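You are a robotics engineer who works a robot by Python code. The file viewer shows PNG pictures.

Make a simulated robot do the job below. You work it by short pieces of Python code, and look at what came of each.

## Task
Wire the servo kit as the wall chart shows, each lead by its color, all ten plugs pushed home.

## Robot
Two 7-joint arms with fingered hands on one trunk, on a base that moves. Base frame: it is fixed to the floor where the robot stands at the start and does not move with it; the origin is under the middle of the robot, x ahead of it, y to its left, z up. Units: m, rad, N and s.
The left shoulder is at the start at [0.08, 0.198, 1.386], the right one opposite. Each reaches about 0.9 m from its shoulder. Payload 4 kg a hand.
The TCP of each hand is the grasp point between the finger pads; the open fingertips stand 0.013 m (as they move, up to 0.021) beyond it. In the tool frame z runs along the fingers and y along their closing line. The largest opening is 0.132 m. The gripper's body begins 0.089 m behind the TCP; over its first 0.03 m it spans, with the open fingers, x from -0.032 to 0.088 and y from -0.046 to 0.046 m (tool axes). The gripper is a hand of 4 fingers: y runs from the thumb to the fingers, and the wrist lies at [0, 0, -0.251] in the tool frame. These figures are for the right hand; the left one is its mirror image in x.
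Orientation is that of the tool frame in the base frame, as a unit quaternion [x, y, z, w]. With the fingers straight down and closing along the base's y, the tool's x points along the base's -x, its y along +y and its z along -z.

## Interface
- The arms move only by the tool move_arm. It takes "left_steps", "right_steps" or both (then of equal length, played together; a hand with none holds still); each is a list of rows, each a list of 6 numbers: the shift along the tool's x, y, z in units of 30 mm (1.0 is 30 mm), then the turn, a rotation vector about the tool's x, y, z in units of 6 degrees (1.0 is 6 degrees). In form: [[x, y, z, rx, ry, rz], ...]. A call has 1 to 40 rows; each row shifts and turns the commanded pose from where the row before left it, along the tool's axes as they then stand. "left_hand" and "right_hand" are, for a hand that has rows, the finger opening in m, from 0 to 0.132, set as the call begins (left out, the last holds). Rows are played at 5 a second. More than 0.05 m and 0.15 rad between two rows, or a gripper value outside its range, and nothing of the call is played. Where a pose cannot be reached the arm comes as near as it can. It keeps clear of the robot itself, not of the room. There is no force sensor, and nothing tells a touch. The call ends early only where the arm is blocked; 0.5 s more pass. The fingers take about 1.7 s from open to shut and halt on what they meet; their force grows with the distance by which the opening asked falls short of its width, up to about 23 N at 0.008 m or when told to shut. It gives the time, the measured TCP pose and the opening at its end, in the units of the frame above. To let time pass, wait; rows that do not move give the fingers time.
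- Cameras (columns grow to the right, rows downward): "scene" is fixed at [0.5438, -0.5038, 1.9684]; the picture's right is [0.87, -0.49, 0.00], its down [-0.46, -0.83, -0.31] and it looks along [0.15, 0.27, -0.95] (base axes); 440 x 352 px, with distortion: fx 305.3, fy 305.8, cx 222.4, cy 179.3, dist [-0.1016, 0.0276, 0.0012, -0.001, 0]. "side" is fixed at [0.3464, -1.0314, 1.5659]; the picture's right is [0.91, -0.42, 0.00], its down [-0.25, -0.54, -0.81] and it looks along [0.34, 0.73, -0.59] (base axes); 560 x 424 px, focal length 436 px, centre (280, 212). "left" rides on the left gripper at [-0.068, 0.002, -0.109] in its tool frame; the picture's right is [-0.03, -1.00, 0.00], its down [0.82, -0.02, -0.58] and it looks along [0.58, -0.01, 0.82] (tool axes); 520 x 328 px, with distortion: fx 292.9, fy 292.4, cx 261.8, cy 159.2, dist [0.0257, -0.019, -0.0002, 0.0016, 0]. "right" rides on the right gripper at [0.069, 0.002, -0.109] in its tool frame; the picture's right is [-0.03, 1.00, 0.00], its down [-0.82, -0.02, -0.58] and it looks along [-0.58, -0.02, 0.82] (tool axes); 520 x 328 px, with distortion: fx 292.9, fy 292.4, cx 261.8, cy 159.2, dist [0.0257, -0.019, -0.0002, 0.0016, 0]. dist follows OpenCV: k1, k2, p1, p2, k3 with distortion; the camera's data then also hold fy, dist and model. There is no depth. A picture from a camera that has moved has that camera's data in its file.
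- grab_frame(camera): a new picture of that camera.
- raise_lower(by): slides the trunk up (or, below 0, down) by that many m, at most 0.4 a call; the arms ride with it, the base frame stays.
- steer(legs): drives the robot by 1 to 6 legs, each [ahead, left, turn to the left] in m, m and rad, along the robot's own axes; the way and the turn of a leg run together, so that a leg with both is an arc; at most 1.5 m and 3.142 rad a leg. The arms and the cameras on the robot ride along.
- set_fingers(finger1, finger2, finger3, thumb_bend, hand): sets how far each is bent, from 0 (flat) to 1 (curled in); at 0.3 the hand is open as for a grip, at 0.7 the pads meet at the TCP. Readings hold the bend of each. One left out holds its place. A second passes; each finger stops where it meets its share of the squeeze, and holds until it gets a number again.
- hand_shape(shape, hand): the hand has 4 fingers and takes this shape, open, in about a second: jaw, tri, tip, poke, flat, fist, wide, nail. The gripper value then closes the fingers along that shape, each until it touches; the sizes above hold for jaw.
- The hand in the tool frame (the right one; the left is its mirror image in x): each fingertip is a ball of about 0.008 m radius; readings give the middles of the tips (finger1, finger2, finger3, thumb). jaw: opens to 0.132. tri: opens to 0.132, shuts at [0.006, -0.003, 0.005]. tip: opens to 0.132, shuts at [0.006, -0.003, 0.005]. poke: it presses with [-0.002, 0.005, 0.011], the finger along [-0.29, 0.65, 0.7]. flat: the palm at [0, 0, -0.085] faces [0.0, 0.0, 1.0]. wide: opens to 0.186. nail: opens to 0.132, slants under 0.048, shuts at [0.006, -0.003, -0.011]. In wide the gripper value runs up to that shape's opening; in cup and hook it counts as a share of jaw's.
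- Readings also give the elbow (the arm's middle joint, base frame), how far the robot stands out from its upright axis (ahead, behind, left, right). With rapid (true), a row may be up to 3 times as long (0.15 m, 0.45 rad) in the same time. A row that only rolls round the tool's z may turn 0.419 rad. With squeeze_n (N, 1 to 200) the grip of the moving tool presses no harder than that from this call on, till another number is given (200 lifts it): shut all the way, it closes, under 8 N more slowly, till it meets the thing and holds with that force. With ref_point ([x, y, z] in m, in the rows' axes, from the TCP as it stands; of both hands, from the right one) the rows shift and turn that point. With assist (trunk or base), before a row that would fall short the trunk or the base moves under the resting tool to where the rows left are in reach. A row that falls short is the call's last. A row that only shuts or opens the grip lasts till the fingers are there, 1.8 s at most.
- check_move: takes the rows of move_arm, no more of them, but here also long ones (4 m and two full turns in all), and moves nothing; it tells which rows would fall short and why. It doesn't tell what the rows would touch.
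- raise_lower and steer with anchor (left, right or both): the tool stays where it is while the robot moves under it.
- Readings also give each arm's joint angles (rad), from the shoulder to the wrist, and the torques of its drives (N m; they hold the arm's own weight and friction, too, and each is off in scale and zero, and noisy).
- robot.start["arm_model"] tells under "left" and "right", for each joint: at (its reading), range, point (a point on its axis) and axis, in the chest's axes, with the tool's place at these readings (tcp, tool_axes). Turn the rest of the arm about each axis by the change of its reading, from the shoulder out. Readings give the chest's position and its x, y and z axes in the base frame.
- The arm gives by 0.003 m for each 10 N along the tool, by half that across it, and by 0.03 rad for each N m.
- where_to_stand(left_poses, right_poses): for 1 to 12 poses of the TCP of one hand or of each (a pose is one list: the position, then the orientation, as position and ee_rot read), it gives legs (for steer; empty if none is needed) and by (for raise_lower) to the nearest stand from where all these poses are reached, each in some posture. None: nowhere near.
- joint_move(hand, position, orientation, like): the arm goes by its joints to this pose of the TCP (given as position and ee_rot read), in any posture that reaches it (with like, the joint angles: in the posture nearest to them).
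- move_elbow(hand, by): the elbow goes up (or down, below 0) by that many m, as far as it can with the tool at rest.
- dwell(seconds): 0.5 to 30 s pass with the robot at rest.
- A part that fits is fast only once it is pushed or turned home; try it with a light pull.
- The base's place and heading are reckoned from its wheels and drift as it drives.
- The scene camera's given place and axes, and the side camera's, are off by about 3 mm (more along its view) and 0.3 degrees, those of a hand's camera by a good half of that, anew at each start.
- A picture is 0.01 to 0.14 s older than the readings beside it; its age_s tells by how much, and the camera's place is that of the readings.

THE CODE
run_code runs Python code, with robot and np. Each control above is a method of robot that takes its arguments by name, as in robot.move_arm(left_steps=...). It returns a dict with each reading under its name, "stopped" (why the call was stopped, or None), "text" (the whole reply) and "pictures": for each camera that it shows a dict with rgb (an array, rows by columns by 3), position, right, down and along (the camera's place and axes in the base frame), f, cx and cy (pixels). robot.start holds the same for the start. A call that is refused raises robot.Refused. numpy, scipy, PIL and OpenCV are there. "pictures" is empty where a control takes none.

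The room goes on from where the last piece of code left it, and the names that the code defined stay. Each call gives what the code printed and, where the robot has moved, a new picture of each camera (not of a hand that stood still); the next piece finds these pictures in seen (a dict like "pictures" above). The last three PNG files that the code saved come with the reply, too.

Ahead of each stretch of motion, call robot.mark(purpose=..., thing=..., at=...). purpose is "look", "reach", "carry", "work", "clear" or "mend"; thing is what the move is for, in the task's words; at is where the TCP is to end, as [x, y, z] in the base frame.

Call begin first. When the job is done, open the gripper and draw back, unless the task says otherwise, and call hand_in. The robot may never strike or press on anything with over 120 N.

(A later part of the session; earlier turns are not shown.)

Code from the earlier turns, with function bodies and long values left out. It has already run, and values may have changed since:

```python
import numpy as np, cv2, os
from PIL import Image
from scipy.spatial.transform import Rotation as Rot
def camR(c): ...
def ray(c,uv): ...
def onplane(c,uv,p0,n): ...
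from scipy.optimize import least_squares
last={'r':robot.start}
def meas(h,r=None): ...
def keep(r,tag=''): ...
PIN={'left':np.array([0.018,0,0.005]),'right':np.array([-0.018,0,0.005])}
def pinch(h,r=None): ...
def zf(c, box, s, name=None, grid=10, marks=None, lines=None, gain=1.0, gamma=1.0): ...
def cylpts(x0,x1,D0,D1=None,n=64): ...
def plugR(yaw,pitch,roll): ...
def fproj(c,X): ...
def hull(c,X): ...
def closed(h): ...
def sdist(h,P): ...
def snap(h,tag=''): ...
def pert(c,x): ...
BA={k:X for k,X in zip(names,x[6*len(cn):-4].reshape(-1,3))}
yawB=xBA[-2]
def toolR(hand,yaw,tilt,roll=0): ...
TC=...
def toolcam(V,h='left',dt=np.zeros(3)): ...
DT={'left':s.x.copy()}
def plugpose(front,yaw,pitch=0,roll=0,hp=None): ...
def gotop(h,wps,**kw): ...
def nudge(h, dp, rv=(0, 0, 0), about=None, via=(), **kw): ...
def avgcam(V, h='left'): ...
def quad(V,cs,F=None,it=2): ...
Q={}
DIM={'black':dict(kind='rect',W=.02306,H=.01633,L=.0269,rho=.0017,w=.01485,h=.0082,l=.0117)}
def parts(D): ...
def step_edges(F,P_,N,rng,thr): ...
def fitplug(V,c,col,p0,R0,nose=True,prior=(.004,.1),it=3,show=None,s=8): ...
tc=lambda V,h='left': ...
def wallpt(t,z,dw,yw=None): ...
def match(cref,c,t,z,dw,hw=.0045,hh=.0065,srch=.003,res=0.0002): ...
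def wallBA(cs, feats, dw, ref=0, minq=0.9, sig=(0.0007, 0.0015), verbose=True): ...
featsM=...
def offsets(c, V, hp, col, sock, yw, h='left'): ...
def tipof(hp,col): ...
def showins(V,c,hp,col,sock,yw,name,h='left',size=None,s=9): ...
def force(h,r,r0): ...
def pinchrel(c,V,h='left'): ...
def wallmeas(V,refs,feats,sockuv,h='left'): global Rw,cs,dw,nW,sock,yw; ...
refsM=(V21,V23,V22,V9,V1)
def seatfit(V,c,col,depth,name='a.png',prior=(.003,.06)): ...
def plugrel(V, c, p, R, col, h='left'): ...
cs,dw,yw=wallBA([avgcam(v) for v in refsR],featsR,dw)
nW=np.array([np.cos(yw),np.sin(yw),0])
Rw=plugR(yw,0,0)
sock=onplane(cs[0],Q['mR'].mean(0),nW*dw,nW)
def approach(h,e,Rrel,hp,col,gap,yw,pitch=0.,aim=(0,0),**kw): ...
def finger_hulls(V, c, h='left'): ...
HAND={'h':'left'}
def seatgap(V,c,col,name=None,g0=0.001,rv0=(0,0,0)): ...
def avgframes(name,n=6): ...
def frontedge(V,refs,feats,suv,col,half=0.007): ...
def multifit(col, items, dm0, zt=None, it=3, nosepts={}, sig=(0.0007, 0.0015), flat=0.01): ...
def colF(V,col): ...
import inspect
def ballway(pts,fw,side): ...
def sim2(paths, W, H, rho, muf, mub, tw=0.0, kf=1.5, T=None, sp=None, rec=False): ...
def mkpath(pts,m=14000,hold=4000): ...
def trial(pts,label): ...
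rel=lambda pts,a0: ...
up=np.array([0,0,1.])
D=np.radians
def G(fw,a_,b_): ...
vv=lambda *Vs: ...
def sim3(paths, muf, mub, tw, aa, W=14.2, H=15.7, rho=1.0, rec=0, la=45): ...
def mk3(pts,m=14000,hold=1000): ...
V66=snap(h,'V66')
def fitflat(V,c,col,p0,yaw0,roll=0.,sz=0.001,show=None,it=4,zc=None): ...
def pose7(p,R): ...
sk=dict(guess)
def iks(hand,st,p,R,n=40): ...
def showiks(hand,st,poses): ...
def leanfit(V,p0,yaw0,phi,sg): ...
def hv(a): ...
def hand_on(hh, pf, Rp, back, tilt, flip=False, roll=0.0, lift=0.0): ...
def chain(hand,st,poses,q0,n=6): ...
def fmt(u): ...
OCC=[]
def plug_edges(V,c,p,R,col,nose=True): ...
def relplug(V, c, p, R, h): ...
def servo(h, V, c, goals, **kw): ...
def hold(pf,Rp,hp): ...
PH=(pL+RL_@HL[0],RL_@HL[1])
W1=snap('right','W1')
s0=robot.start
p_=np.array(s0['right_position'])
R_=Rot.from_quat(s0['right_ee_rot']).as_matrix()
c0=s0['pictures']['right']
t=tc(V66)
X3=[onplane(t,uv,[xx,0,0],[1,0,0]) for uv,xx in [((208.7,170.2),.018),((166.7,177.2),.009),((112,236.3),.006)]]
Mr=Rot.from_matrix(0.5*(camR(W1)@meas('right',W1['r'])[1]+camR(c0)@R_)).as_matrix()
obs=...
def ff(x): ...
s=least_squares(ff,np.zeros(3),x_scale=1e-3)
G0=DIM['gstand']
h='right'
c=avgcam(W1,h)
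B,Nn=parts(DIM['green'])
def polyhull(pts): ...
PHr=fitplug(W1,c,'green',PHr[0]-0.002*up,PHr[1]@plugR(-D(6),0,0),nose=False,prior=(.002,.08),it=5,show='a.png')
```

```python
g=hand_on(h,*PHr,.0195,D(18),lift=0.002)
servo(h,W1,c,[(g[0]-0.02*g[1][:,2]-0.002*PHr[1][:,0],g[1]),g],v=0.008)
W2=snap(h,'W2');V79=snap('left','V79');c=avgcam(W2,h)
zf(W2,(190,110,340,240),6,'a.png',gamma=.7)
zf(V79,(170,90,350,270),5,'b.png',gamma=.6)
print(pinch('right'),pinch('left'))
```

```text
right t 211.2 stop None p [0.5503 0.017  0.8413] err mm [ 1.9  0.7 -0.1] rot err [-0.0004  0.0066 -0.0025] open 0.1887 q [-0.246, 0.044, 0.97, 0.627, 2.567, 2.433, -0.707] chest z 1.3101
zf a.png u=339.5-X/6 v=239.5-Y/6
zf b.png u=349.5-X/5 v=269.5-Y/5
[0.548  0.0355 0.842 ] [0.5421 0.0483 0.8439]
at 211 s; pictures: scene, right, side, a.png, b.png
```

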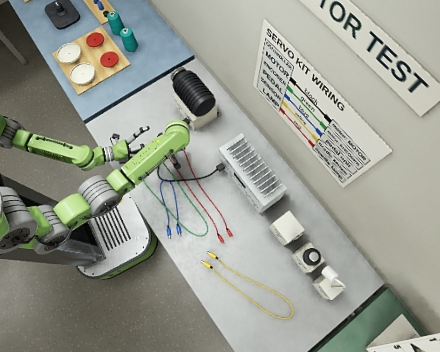

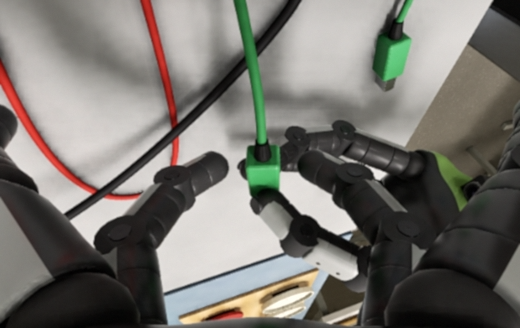

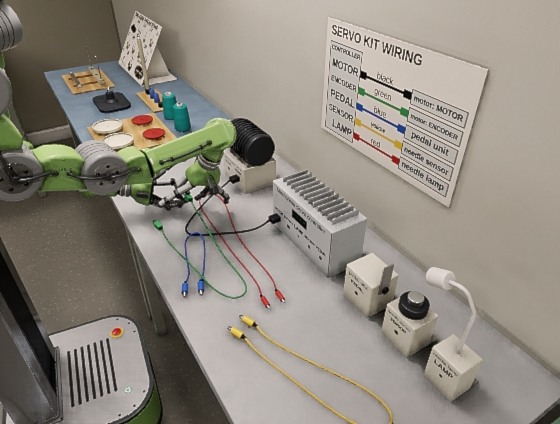

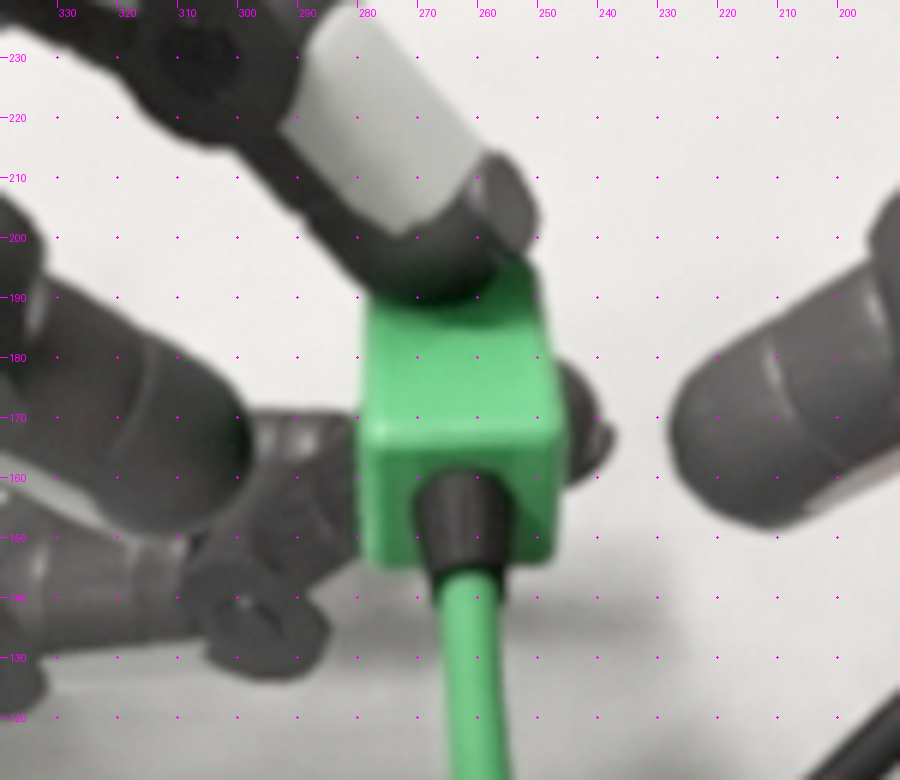

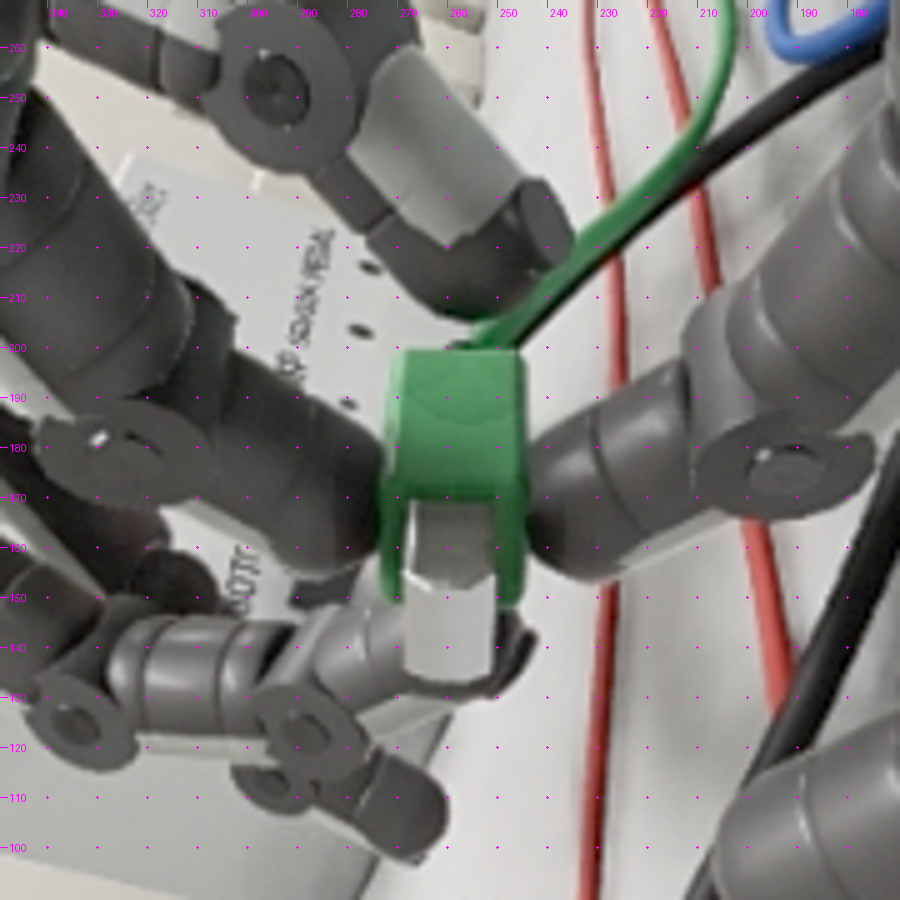

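```python
r=keep(robot.set_fingers(finger2=0.688,finger3=0.688,hand='right'));print(r['right_fingertips'][1:3])
W3=snap('right','W3')
robot.mark(purpose='clear',thing='green plug',at=[0.47,0.12,0.88])
r=keep(robot.set_fingers(finger2=0.61,finger3=0.61,hand='left'));print(r['right_fingertips'][1:3])
W4=snap('right','W4');V80=snap('left','V80')
Image.fromarray(np.hstack([np.array(zf(V,(215,120,315,230),6,None,gamma=.7)) for V in (W3,W4)])).save('a.png')
zf(V80,(170,90,350,270),5,'b.png',gamma=.6)
```

```text
[[-0.0178, 0.0138, 0.0062], [-0.0184, -0.0142, 0.0066]]
[[-0.0178, 0.0138, 0.0062], [-0.0182, -0.0133, 0.0058]]
zf None u=314.5-X/6 v=229.5-Y/6
zf None u=314.5-X/6 v=229.5-Y/6
zf b.png u=349.5-X/5 v=269.5-Y/5
at 214 s; pictures: scene, left, side, a.png, b.png
```

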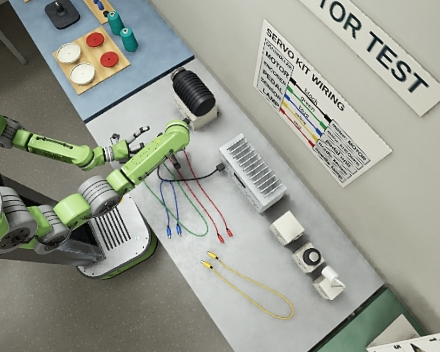

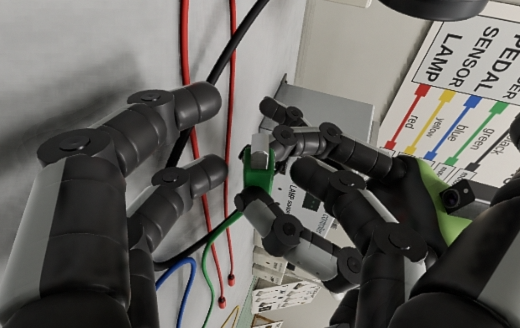

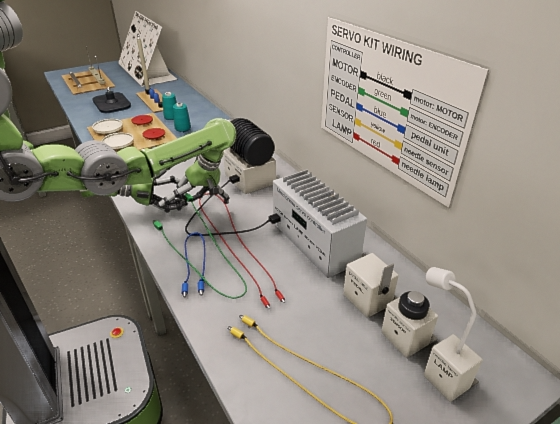

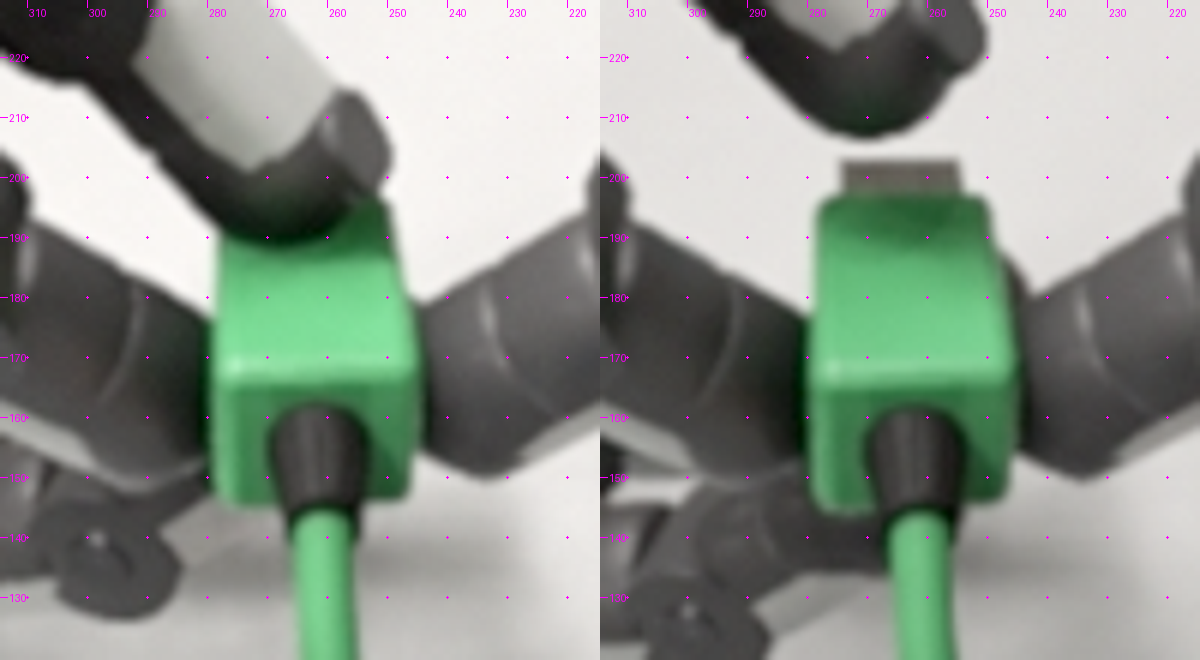

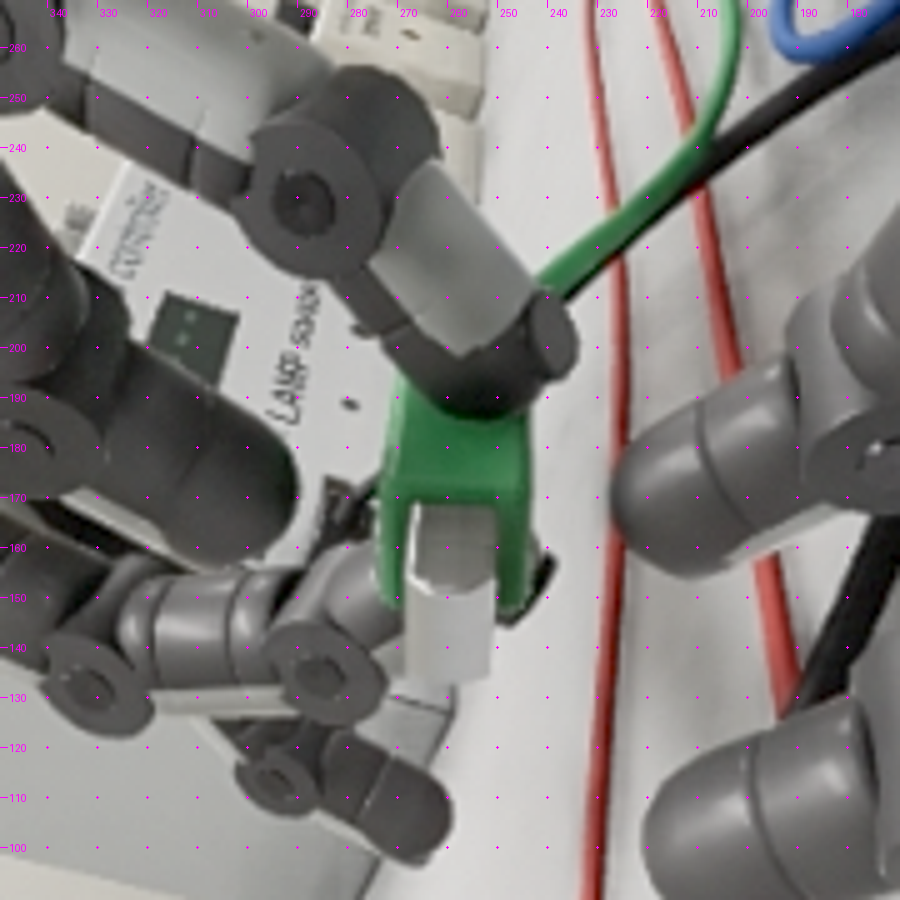

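```python
h='right';t=tc(W4,h);Rg=toolR(h,0,D(18))
HP=fitplug(W4,t,'green',PIN[h]+Rg.T@[0.017,0,0.001],Rg.T,nose=True,prior=(.0015,.06),it=5,show='b.png')
def inhand(hp,h): 
    Rg=toolR(h,0,0);print('pinch in plug',np.round(1e3*hp[1].T@(PIN[h]-hp[0]),1),'plug ypr in hand',np.round(np.degrees(Rot.from_matrix(Rg@hp[1]).as_euler('ZYX')),1))
inhand(HP,h)
dF=np.array([0,0.005,0]);skn=sk['cENC']+dF
way=[plugpose([0.58,0.052,0.846],D(93),0,D(12)),plugpose([0.625,0.005,0.857],D(66),0,D(3)),plugpose([0.665,-0.06,0.86],D(38)),plugpose(skn-0.068*nW+[0,0.03,0.022],D(14)),plugpose(skn-0.055*nW+0.004*up,yw)]
gotop(h,way,check=True,v=0.025,w=0.1)
```

```text
plug fit: pts 78 42 rms px 0.50 change mm [-0.36  0.31  0.63] deg [0.8 0.7 0.4]
zf b.png u=317.5-X/8 v=247.5-Y/8
pinch in plug [-17.5  -0.2  -0.7] plug ypr in hand [ 0.4 18.7  0.9]
19 rows every row is in reach
right fingertips at the last pose, as now bent (base frame): [[0.64, -0.094, 0.831], [0.69, -0.178, 0.826], [0.694, -0.205, 0.826], [0.663, -0.297, 0.835]]
at 214 s; pictures: scene, side, b.png
```

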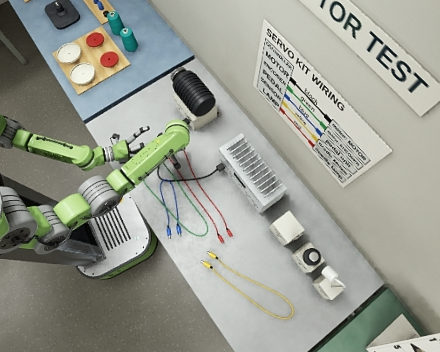

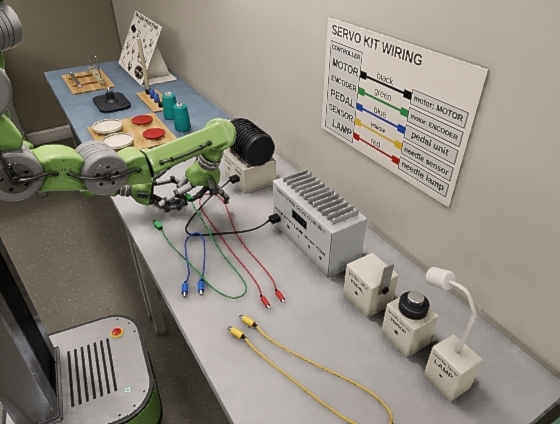

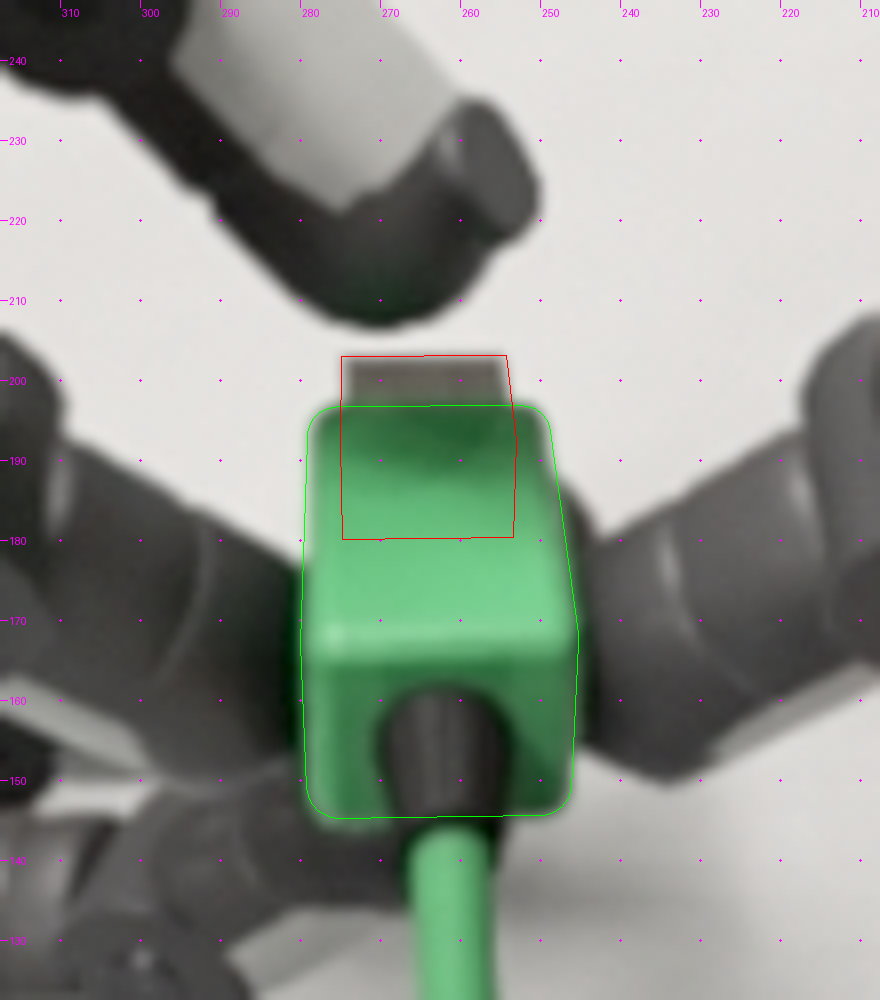

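```python
robot.mark(purpose='carry',thing='green plug',at=list(np.round(way[-1][0],3)))
gotop(h,way,v=0.025,w=0.1)
W5=snap(h,'W5');V81=snap('left','V81')
zf(W5,(100,60,420,300),3,'a.png',gamma=.7,grid=20)
zf(V81,(220,130,340,250),7,'b.png',gamma=.7)
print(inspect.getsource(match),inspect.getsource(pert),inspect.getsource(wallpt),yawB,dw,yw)
```

```text
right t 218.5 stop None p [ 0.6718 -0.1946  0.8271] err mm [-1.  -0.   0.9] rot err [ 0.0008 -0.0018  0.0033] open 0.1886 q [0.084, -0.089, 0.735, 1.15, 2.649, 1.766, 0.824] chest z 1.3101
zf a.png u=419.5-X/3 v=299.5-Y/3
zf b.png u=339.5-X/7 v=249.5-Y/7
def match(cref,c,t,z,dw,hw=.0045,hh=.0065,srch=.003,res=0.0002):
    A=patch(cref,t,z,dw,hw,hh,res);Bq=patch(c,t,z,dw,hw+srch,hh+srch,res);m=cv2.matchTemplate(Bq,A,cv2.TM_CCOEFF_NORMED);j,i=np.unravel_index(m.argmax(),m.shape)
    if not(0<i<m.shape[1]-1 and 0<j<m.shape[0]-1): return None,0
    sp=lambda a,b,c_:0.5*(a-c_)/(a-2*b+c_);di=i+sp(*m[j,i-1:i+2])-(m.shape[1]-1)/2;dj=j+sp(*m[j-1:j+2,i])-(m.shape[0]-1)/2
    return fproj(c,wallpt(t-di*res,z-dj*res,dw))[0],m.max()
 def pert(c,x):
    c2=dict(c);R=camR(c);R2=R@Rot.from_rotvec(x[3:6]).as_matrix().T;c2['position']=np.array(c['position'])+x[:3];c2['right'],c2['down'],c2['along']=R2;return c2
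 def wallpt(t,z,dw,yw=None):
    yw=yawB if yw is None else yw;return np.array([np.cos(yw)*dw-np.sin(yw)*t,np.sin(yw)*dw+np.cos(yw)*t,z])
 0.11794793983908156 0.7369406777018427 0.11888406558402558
at 218 s; pictures: scene, right, side, a.png, b.png
```

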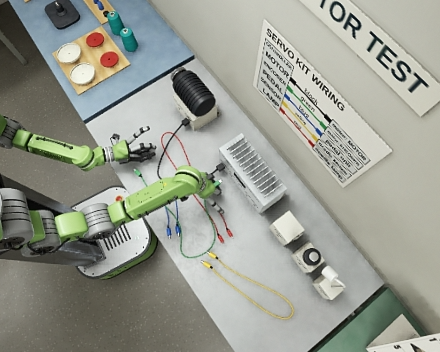

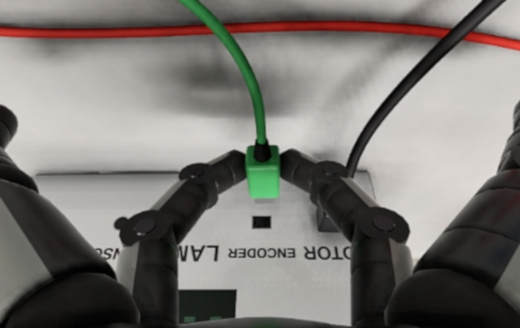

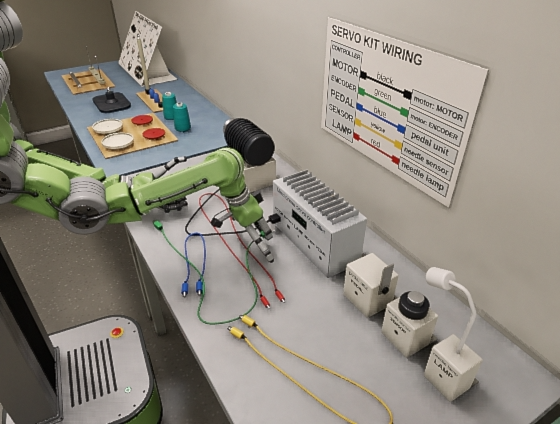

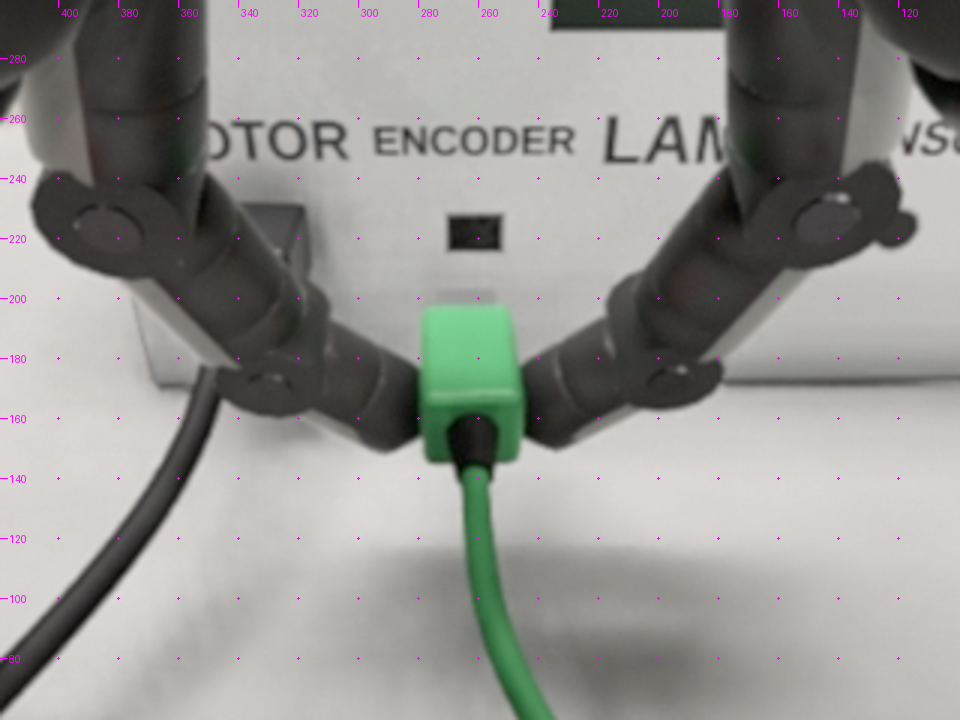

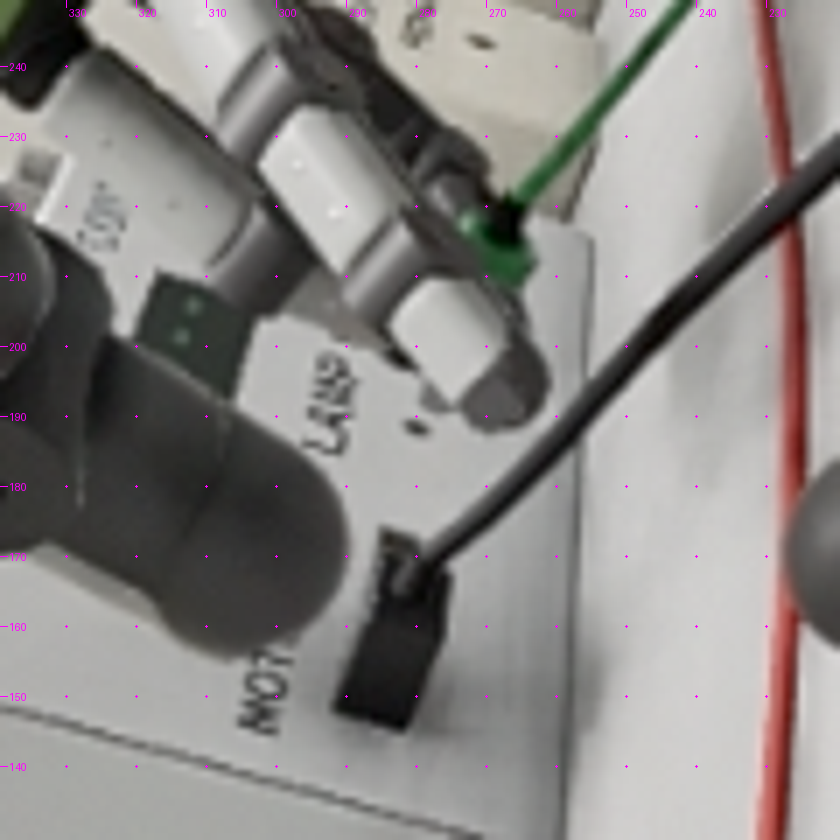

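```python
def moved(c,g):
    # camera c carried by the frame offset g=(dx,dy,dz,yaw about the wall's middle)
    Rz=Rot.from_rotvec([0,0,g[3]]).as_matrix();o_=np.array([0.76,-0.19,0]);c2=dict(c);c2['position']=Rz@(np.array(c['position'])-o_)+o_+g[:3];c2['right'],c2['down'],c2['along']=camR(c)@Rz.T;return c2
def wallBA2(cams,grp,g0,feats,dw0,gs=(.004,.004,.001,.006),sig=(0.0007,0.0015),minq=0.88,srch=.003,verbose=True):
    # cams with group numbers (0 = the frame of the map); feats: (ref,t,z,hw,hh) in map coordinates
    n=len(cams);ng=len(g0);g0=np.array(g0,float);mk=lambda i,g:cams[i] if grp[i]==0 else moved(cams[i],g[grp[i]-1])
    ci=[mk(i,g0) for i in range(n)];ob=[]
    for ref,t,z,hw,hh in feats:
        o_={ref:fproj(ci[ref],wallpt(t,z,dw0))[0]}
        for i in range(n):
            if i!=ref:
                u0=fproj(ci[i],wallpt(t,z,dw0))[0]
                if not(8<u0[0]<512 and 8<u0[1]<320): continue
                u,q=match(ci[ref],ci[i],t,z,dw0,hw,hh,srch)
                if q>minq:o_[i]=u
        ob.append(o_)
    def un(x): g=x[6*n+2:6*n+2+4*ng].reshape(ng,4);return [pert(mk(i,g),x[6*i:6*i+6]) for i in range(n)],g,x[6*n+2+4*ng:].reshape(-1,2)
    def f_(x):
        cc,g,F_=un(x);out=[[(x[6*n]-dw0)/.002,(x[6*n+1]-yawB)/.004],((g-g0)/np.array(gs)).ravel(),(x[:6*n].reshape(n,6)/np.repeat(sig,3)).ravel()]
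        X=np.array([wallpt(t,z,x[6*n],x[6*n+1]) for t,z in F_])
        for i in range(n):
            js=[j for j,o_ in enumerate(ob) if i in o_]
            if js: out.append(((fproj(cc[i],X[js])-np.array([ob[j][i] for j in js]))/0.18).ravel())
        return np.concatenate(out)
    s=least_squares(f_,np.r_[np.zeros(6*n),dw0,yawB,g0.ravel(),np.array(feats)[:,1:3].ravel()],x_scale=1e-3,loss='soft_l1',max_nfev=30);cc,g,F_=un(s.x)
    if verbose: print('wall',np.round(s.x[6*n:6*n+2],4),'seen',[sum(i in o_ and len(o_)>1 for o_ in ob) for i in range(n)],'cost %.0f/%d'%(s.cost,len(s.fun)),'offset mm',np.round(1e3*g,1).tolist(),'last cam',np.round(1e3*s.x[6*n-6:6*n-3],1))
    return cc,s.x[6*n],s.x[6*n+1],g
cL=[avgcam(v) for v in refsM];cW=avgcam(W5,h)
csM,dwM,ywM=wallBA(cL,featsM,dw)
Q['W5']=quad(W5,[(270.3,228),(252.3,228),(252.6,216.3),(270,216.3)]);print(Q['W5'])
sM=onplane(csM[0],Q['V21'].mean(0),hv(ywM)*dwM,hv(ywM));sE=sM-0.05*hv(ywM+np.pi/2);print(sM,sE)
o_,d_=ray(cW,Q['W5'].mean(0));X=o_+d_*(sE[2]-o_[2])/d_[2];g0=[np.r_[sE-X,0]];print(g0)
featsE=[(0,*a) for a in featsM]+[(3,t_,0.8455,0.004,0.005) for t_ in (-0.269,-0.276,-0.283,-0.29,-0.296)]+[(3,t_,0.8455,0.005,0.007) for t_ in (-0.311,-0.32)]+[(3,-0.2761,0.8235,0.009,0.007)]
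cs,dw,yw,g=wallBA2(cL+[cW],[0]*5+[1],g0,featsE,dwM)
```

```text
wall [0.7373 0.1196] seen [10, 6, 6, 9, 8] cost 5.8/110 cam shifts mm [[0.8, -0.1, -0.5], [0.2, -0.1, 0.4], [-0.5, 0.3, 0.3], [0.1, 0.3, -0.5], [-0.5, -0.3, 0.3]]
[[270.3781 227.776 ]
 [251.9435 227.9719]
 [252.2939 215.6766]
 [270.151  215.8906]]
[ 0.7592 -0.1378  0.8237] [ 0.7652 -0.1875  0.8237]
[array([-0.0024, -0.002 ,  0.    ,  0.    ])]
wall [0.7373 0.1199] seen [10, 6, 6, 10, 8, 7] cost 5/152 offset mm [[-1.2, -1.7, -0.3, 0.2]] last cam [ 0.   0.  -0.1]
at 218 s; pictures: none, as the robot has not moved
```

```python
def setwall(c,uv):
    global nW,Rw,sock
    nW=hv(yw);Rw=plugR(yw,0,0);sock=onplane(c,uv,nW*dw,nW)
def qc(q): 
    x=np.cross(np.cross(np.r_[q[0],1],np.r_[q[2],1]),np.cross(np.r_[q[1],1],np.r_[q[3],1]));return x[:2]/x[2]
setwall(cs[-1],qc(Q['W5']));print(sock,np.round(1e3*np.array([Rw.T@(onplane(cs[-1],u,nW*dw,nW)-sock) for u in Q['W5']]),1).tolist())
HP0=HP;HP=fitplug(W5,tc(W5,h),'green',*HP,prior=(.0007,.03),nose=False,show='b.png');inhand(HP,h)
e,Rrel=offsets(cs[-1],W5,HP,'green',sock,yw,h);showins(W5,cs[-1],HP,'green',sock,yw,'a.png',h,size=(.0134,.0094))
```

```text
[ 0.7651 -0.1871  0.8237] [[0.0, 6.3, 4.5], [0.0, -6.5, 4.6], [0.0, -6.5, -4.6], [0.0, 6.2, -4.4]]
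plug fit: pts 81 0 rms px 0.22 change mm [-3.38  0.11  2.13] deg [ 0.5 -7.3  1. ]
zf b.png u=317.5-X/8 v=248.5-Y/8
pinch in plug [-21.2   0.1   2.9] plug ypr in hand [ 1.3 11.4  1.6]
tip from socket (in, left, up) mm [-42.18   3.39   5.77] yaw,pitch(down),roll deg [ 1.3 -7.6  0.4]
zf None u=304.5-X/9 v=245.5-Y/9
zf None u=304.5-X/9 v=245.5-Y/9
at 218 s; pictures: b.png, a.png
```

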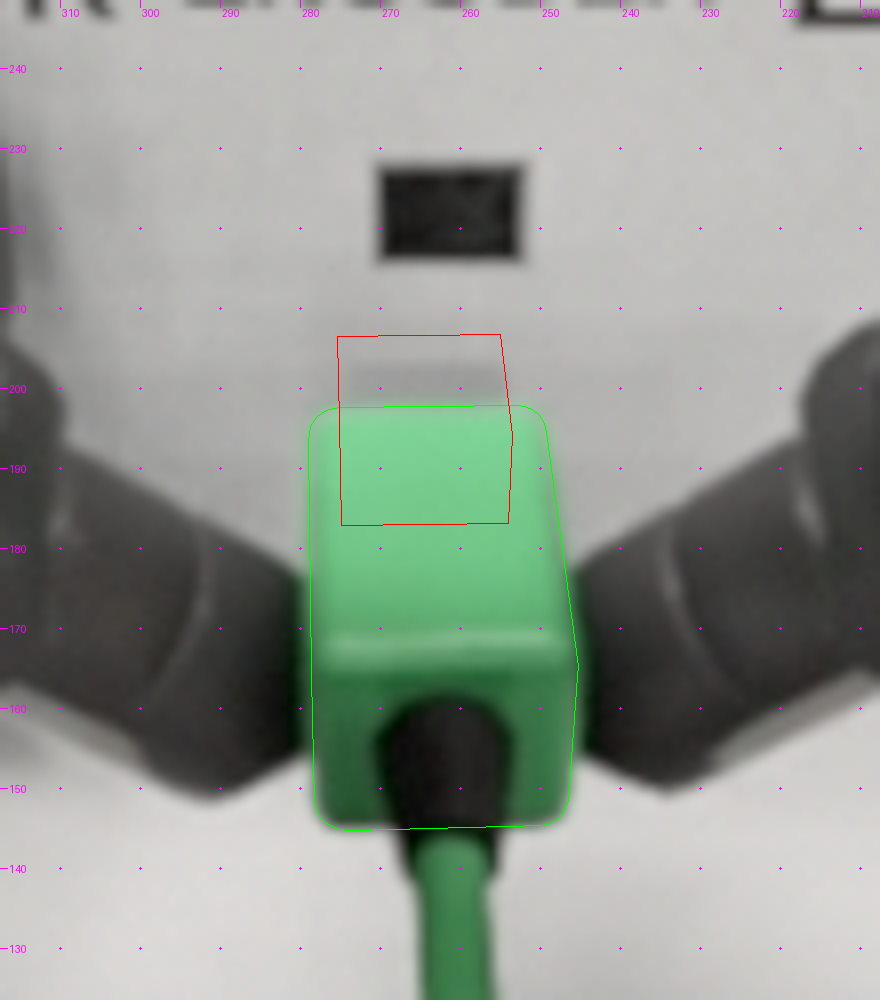

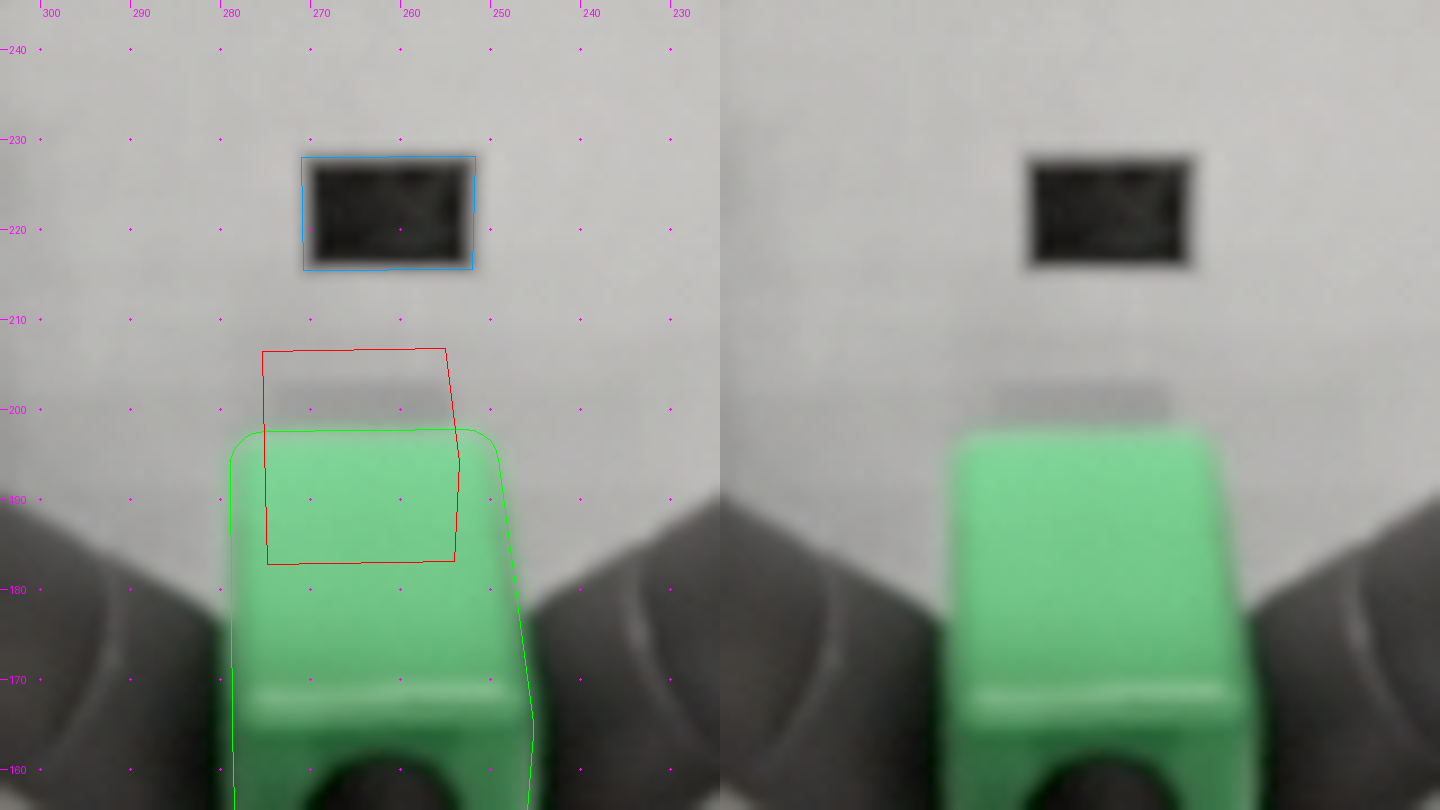

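```python
_parts=parts
def parts(D_):
    B,Nn=_parts(D_)
    if D_.get('prof'):
        if D_['kind']=='rect':
            Nn=np.array([[x,sy*D_['w']/2,sz*z] for x,z in D_['prof'] for sy in(1,-1) for sz in(1,-1)])
            if D_.get('stand'): Nn=np.array([[x,sy*z,sz*D_['h']/2] for x,z in D_['prof'] for sy in(1,-1) for sz in(1,-1)])
        else: Nn=np.vstack([cylpts(x,x+1e-6,2*z) for x,z in D_['prof']])
    return B,Nn
prof=[(0,.00375),(.0102,.00375),(.0113,.0026),(.012,.0013)]
DIM['green'].update(w=0.011,prof=prof);DIM['gstand'].update(w=.0075,h=.011,l=.012,prof=prof,stand=True);DIM['gflat']=DIM['green']
def fitplug(V,c,col,p0,R0,nose=True,prior=(.001,.04),it=3,show=None,s=8,about=None):
    B,Nn=parts(DIM[col]);x=np.zeros(7);a_=np.array([-.017,0,0] if about is None else about)
    def mk(x): R=R0@Rot.from_rotvec(x[3:6]).as_matrix();return p0+R0@a_+x[:3]-R@a_,R
    for _ in range(it):
        Eb,En=plug_edges(V,c,*mk(x),col,nose)
        def f_(x):
            p,R=mk(x);return np.r_[(sdist(hull(c,p+B@R.T),Eb)-x[6])/1.2,sdist(hull(c,p+Nn@R.T),En)/1.2 if len(En) else [],x[:3]/prior[0],x[3:6]/prior[1],x[6]/.4]
        sol=least_squares(f_,x,x_scale=1e-3,loss='soft_l1');x=sol.x
    p,R=mk(x);print('plug fit: pts',len(Eb),len(En),'rms px %.2f bias %.2f'%(1.2*np.sqrt(np.mean(sol.fun[:-7]**2)),x[6]),'change mm',np.round(1e3*x[:3],2),'deg',np.round(np.degrees(x[3:6]),1))
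    if show:
        u=fproj(c,p+R@[-.008,0,0])[0].astype(int);zf(V,(u[0]-45,u[1]-50,u[0]+45,u[1]+55),s,show,gamma=.7,lines=[closed(hull(c,p+B@R.T)),(closed(hull(c,p+Nn@R.T)),(255,0,0))])
    return p,R
HP=fitplug(W4,tc(W4,h),'green',PIN[h]+Rg.T@[0.017,0,0.001],Rg.T,prior=(.001,.03),show='b.png');inhand(HP,h);HP0=HP
HP=fitplug(W5,tc(W5,h),'green',*HP0,prior=(.0004,.02),nose=False);inhand(HP,h)
e,Rrel=offsets(cs[-1],W5,HP,'green',sock,yw,h)
```

```text
plug fit: pts 82 39 rms px 0.32 bias -0.27 change mm [0.06 0.23 0.17] deg [ 0.2 -1.7  0.2]
zf b.png u=307.5-X/8 v=232.5-Y/8
pinch in plug [-17.   -0.2  -0.8] plug ypr in hand [ 0.2 16.3  0.3]
plug fit: pts 82 0 rms px 0.29 bias -0.49 change mm [-0.14 -0.09 -0.09] deg [ 0.1 -1.2  0.4]
pinch in plug [-17.1  -0.2  -0.9] plug ypr in hand [ 0.7 15.   0.6]
tip from socket (in, left, up) mm [-46.48   3.19   7.22] yaw,pitch(down),roll deg [ 0.6 -4.  -0.4]
at 218 s; pictures: b.png
```

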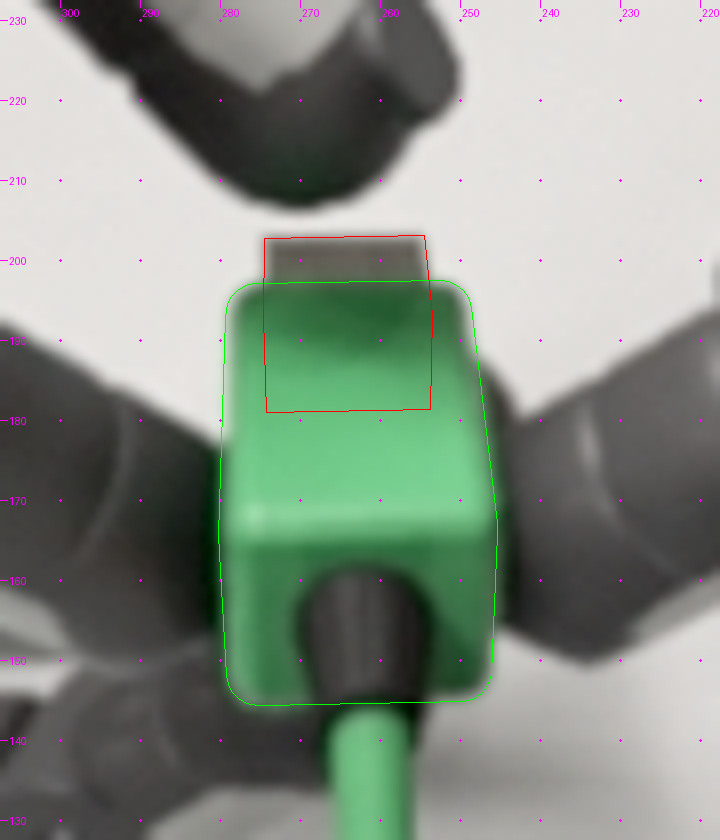

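```python
HP=(0.5*(HP0[0]+HP[0]),HP0[1]);e,Rrel=offsets(cs[-1],W5,HP,'green',sock,yw,h)
robot.mark(purpose='work',thing='green plug',at=list(np.round(plugpose(sock-0.003*nW,yw)[0],3)))
approach(h,e,Rrel,HP,'green',0.005,yw,v=0.012)
W6=snap(h,'W6')
def remeasure(V,h,show='a.png',size=(.013,.0092),col='green'):
    global cs,dw,yw,g
    cs,dw,yw,g=wallBA2(BA['cams']+[avgcam(V,h)],BA['grp']+[BA['gi']],g,BA['feats'],BA['dw'])
    setwall(cs[BA['si']],BA['suv']);e,Rrel=offsets(cs[-1],V,HP,col,sock,yw,h)
    if show: showins(V,cs[-1],HP,col,sock,yw,show,h,size=size)
    return e,Rrel
BA=dict(cams=cL+[cW],grp=[0]*5+[1],gi=1,feats=featsE+[(5,t_,0.8455,0.0035,0.005) for t_ in (-0.269,-0.276,-0.283,-0.29,-0.296)],dw=dwM,si=5,suv=qc(Q['W5']))
e,Rrel=remeasure(W6,h)
```

```text
tip from socket (in, left, up) mm [-46.5    3.08   6.72] yaw,pitch(down),roll deg [ 0.2 -2.8 -0.5]
right t 220.1 stop None p [ 0.7145 -0.1924  0.8209] err mm [ 0.3  0.1 -0.9] rot err [ 0.0027 -0.0004  0.0014] open 0.1886 q [0.072, 0.141, 0.639, 0.951, 2.653, 1.745, 0.852] chest z 1.3101
wall [0.7374 0.1199] seen [12, 6, 6, 11, 8, 12, 9] cost 7/192 offset mm [[-1.4, -1.7, -0.1, 1.5]] last cam [-0.3  0.   0.5]
tip from socket (in, left, up) mm [-4.58 -0.55 -0.56] yaw,pitch(down),roll deg [-0.1  0.1  0.1]
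zf None u=303.5-X/9 v=243.5-Y/9
zf None u=303.5-X/9 v=243.5-Y/9
at 220 s; pictures: scene, right, side, a.png
```

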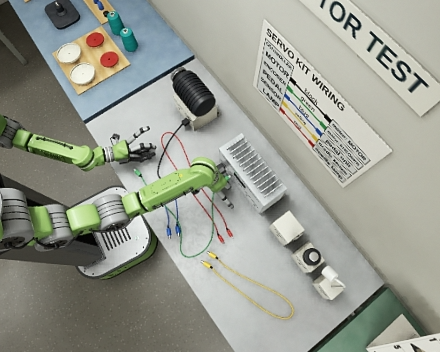

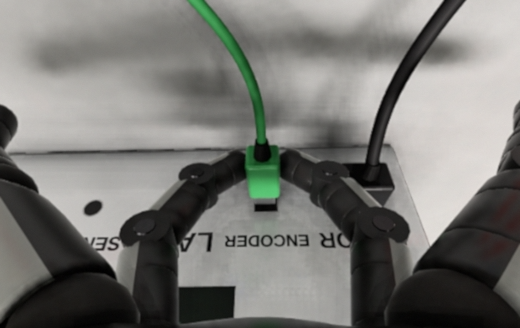

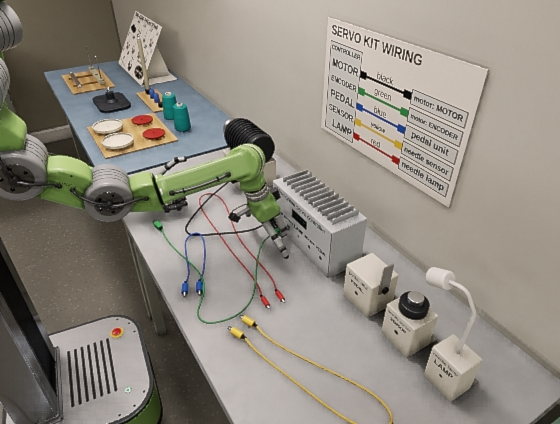

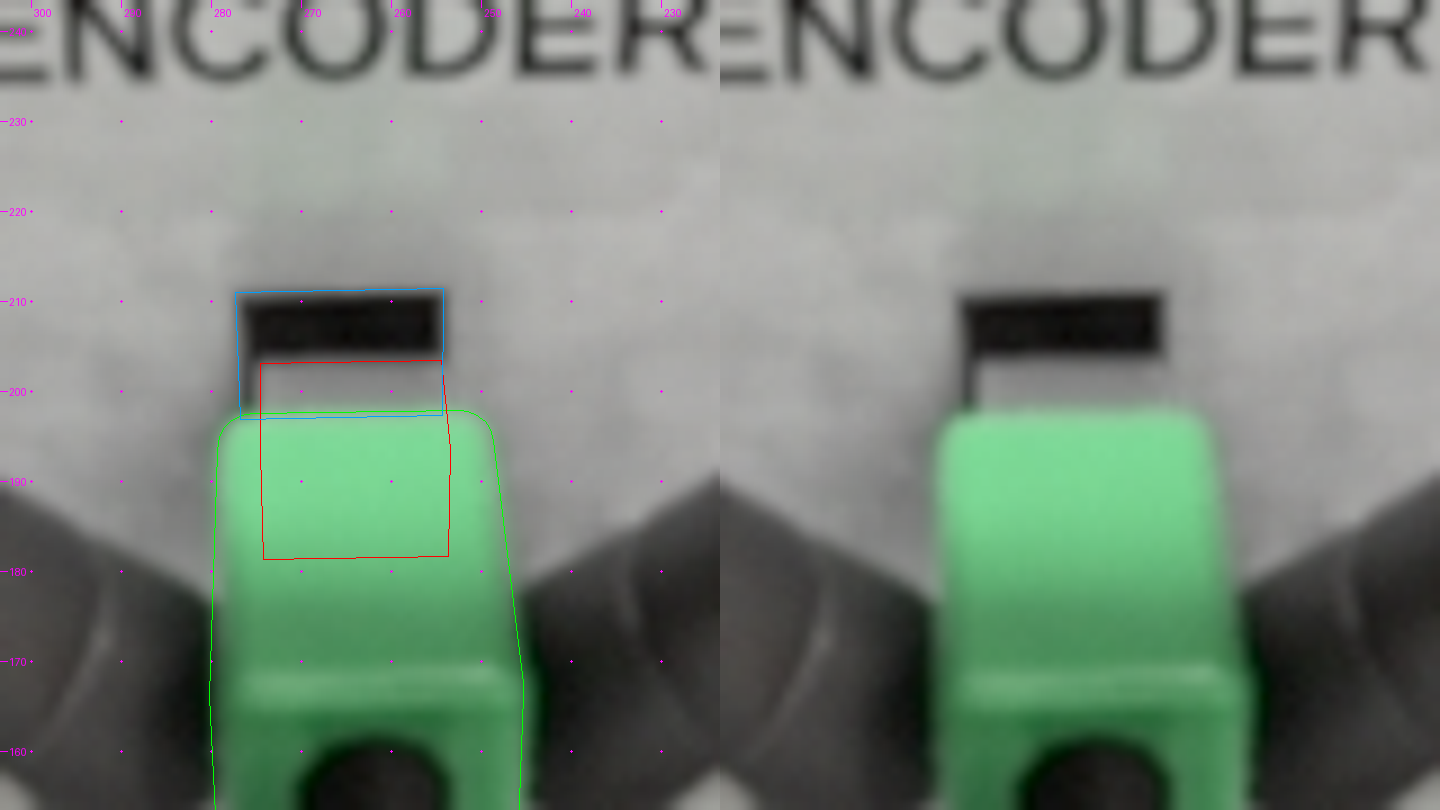

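```python
r0=last['r']
approach(h,e,Rrel,HP,'green',-0.005,yw,v=0.004,) if False else nudge(h,Rw@[0.0096,0.0006,0.0005],via=[Rw@[0.002,0.0006,0.0005]],v=0.004)
W7=snap(h,'W7');print(force(h,last['r'],r0));e,Rrel=remeasure(W7,h)
```

```text
right t 221.2 stop None p [ 0.7213 -0.1905  0.8206] err mm [-2.4  0.3 -1.7] rot err [ 0.0009  0.0018 -0.001 ] open 0.1886 q [0.066, 0.18, 0.616, 0.922, 2.656, 1.731, 0.862] chest z 1.3109
[ 8.9  0.5 -1.7]
wall [0.7374 0.1206] seen [12, 6, 6, 11, 8, 12, 9] cost 7/192 offset mm [[-1.6, -2.1, -0.1, 2.1]] last cam [-0.4 -0.2  0.5]
tip from socket (in, left, up) mm [ 1.61 -0.06 -0.73] yaw,pitch(down),roll deg [-0.2  0.2  0. ]
zf None u=303.5-X/9 v=243.5-Y/9
zf None u=303.5-X/9 v=243.5-Y/9
at 221 s; pictures: scene, right, side, a.png
```

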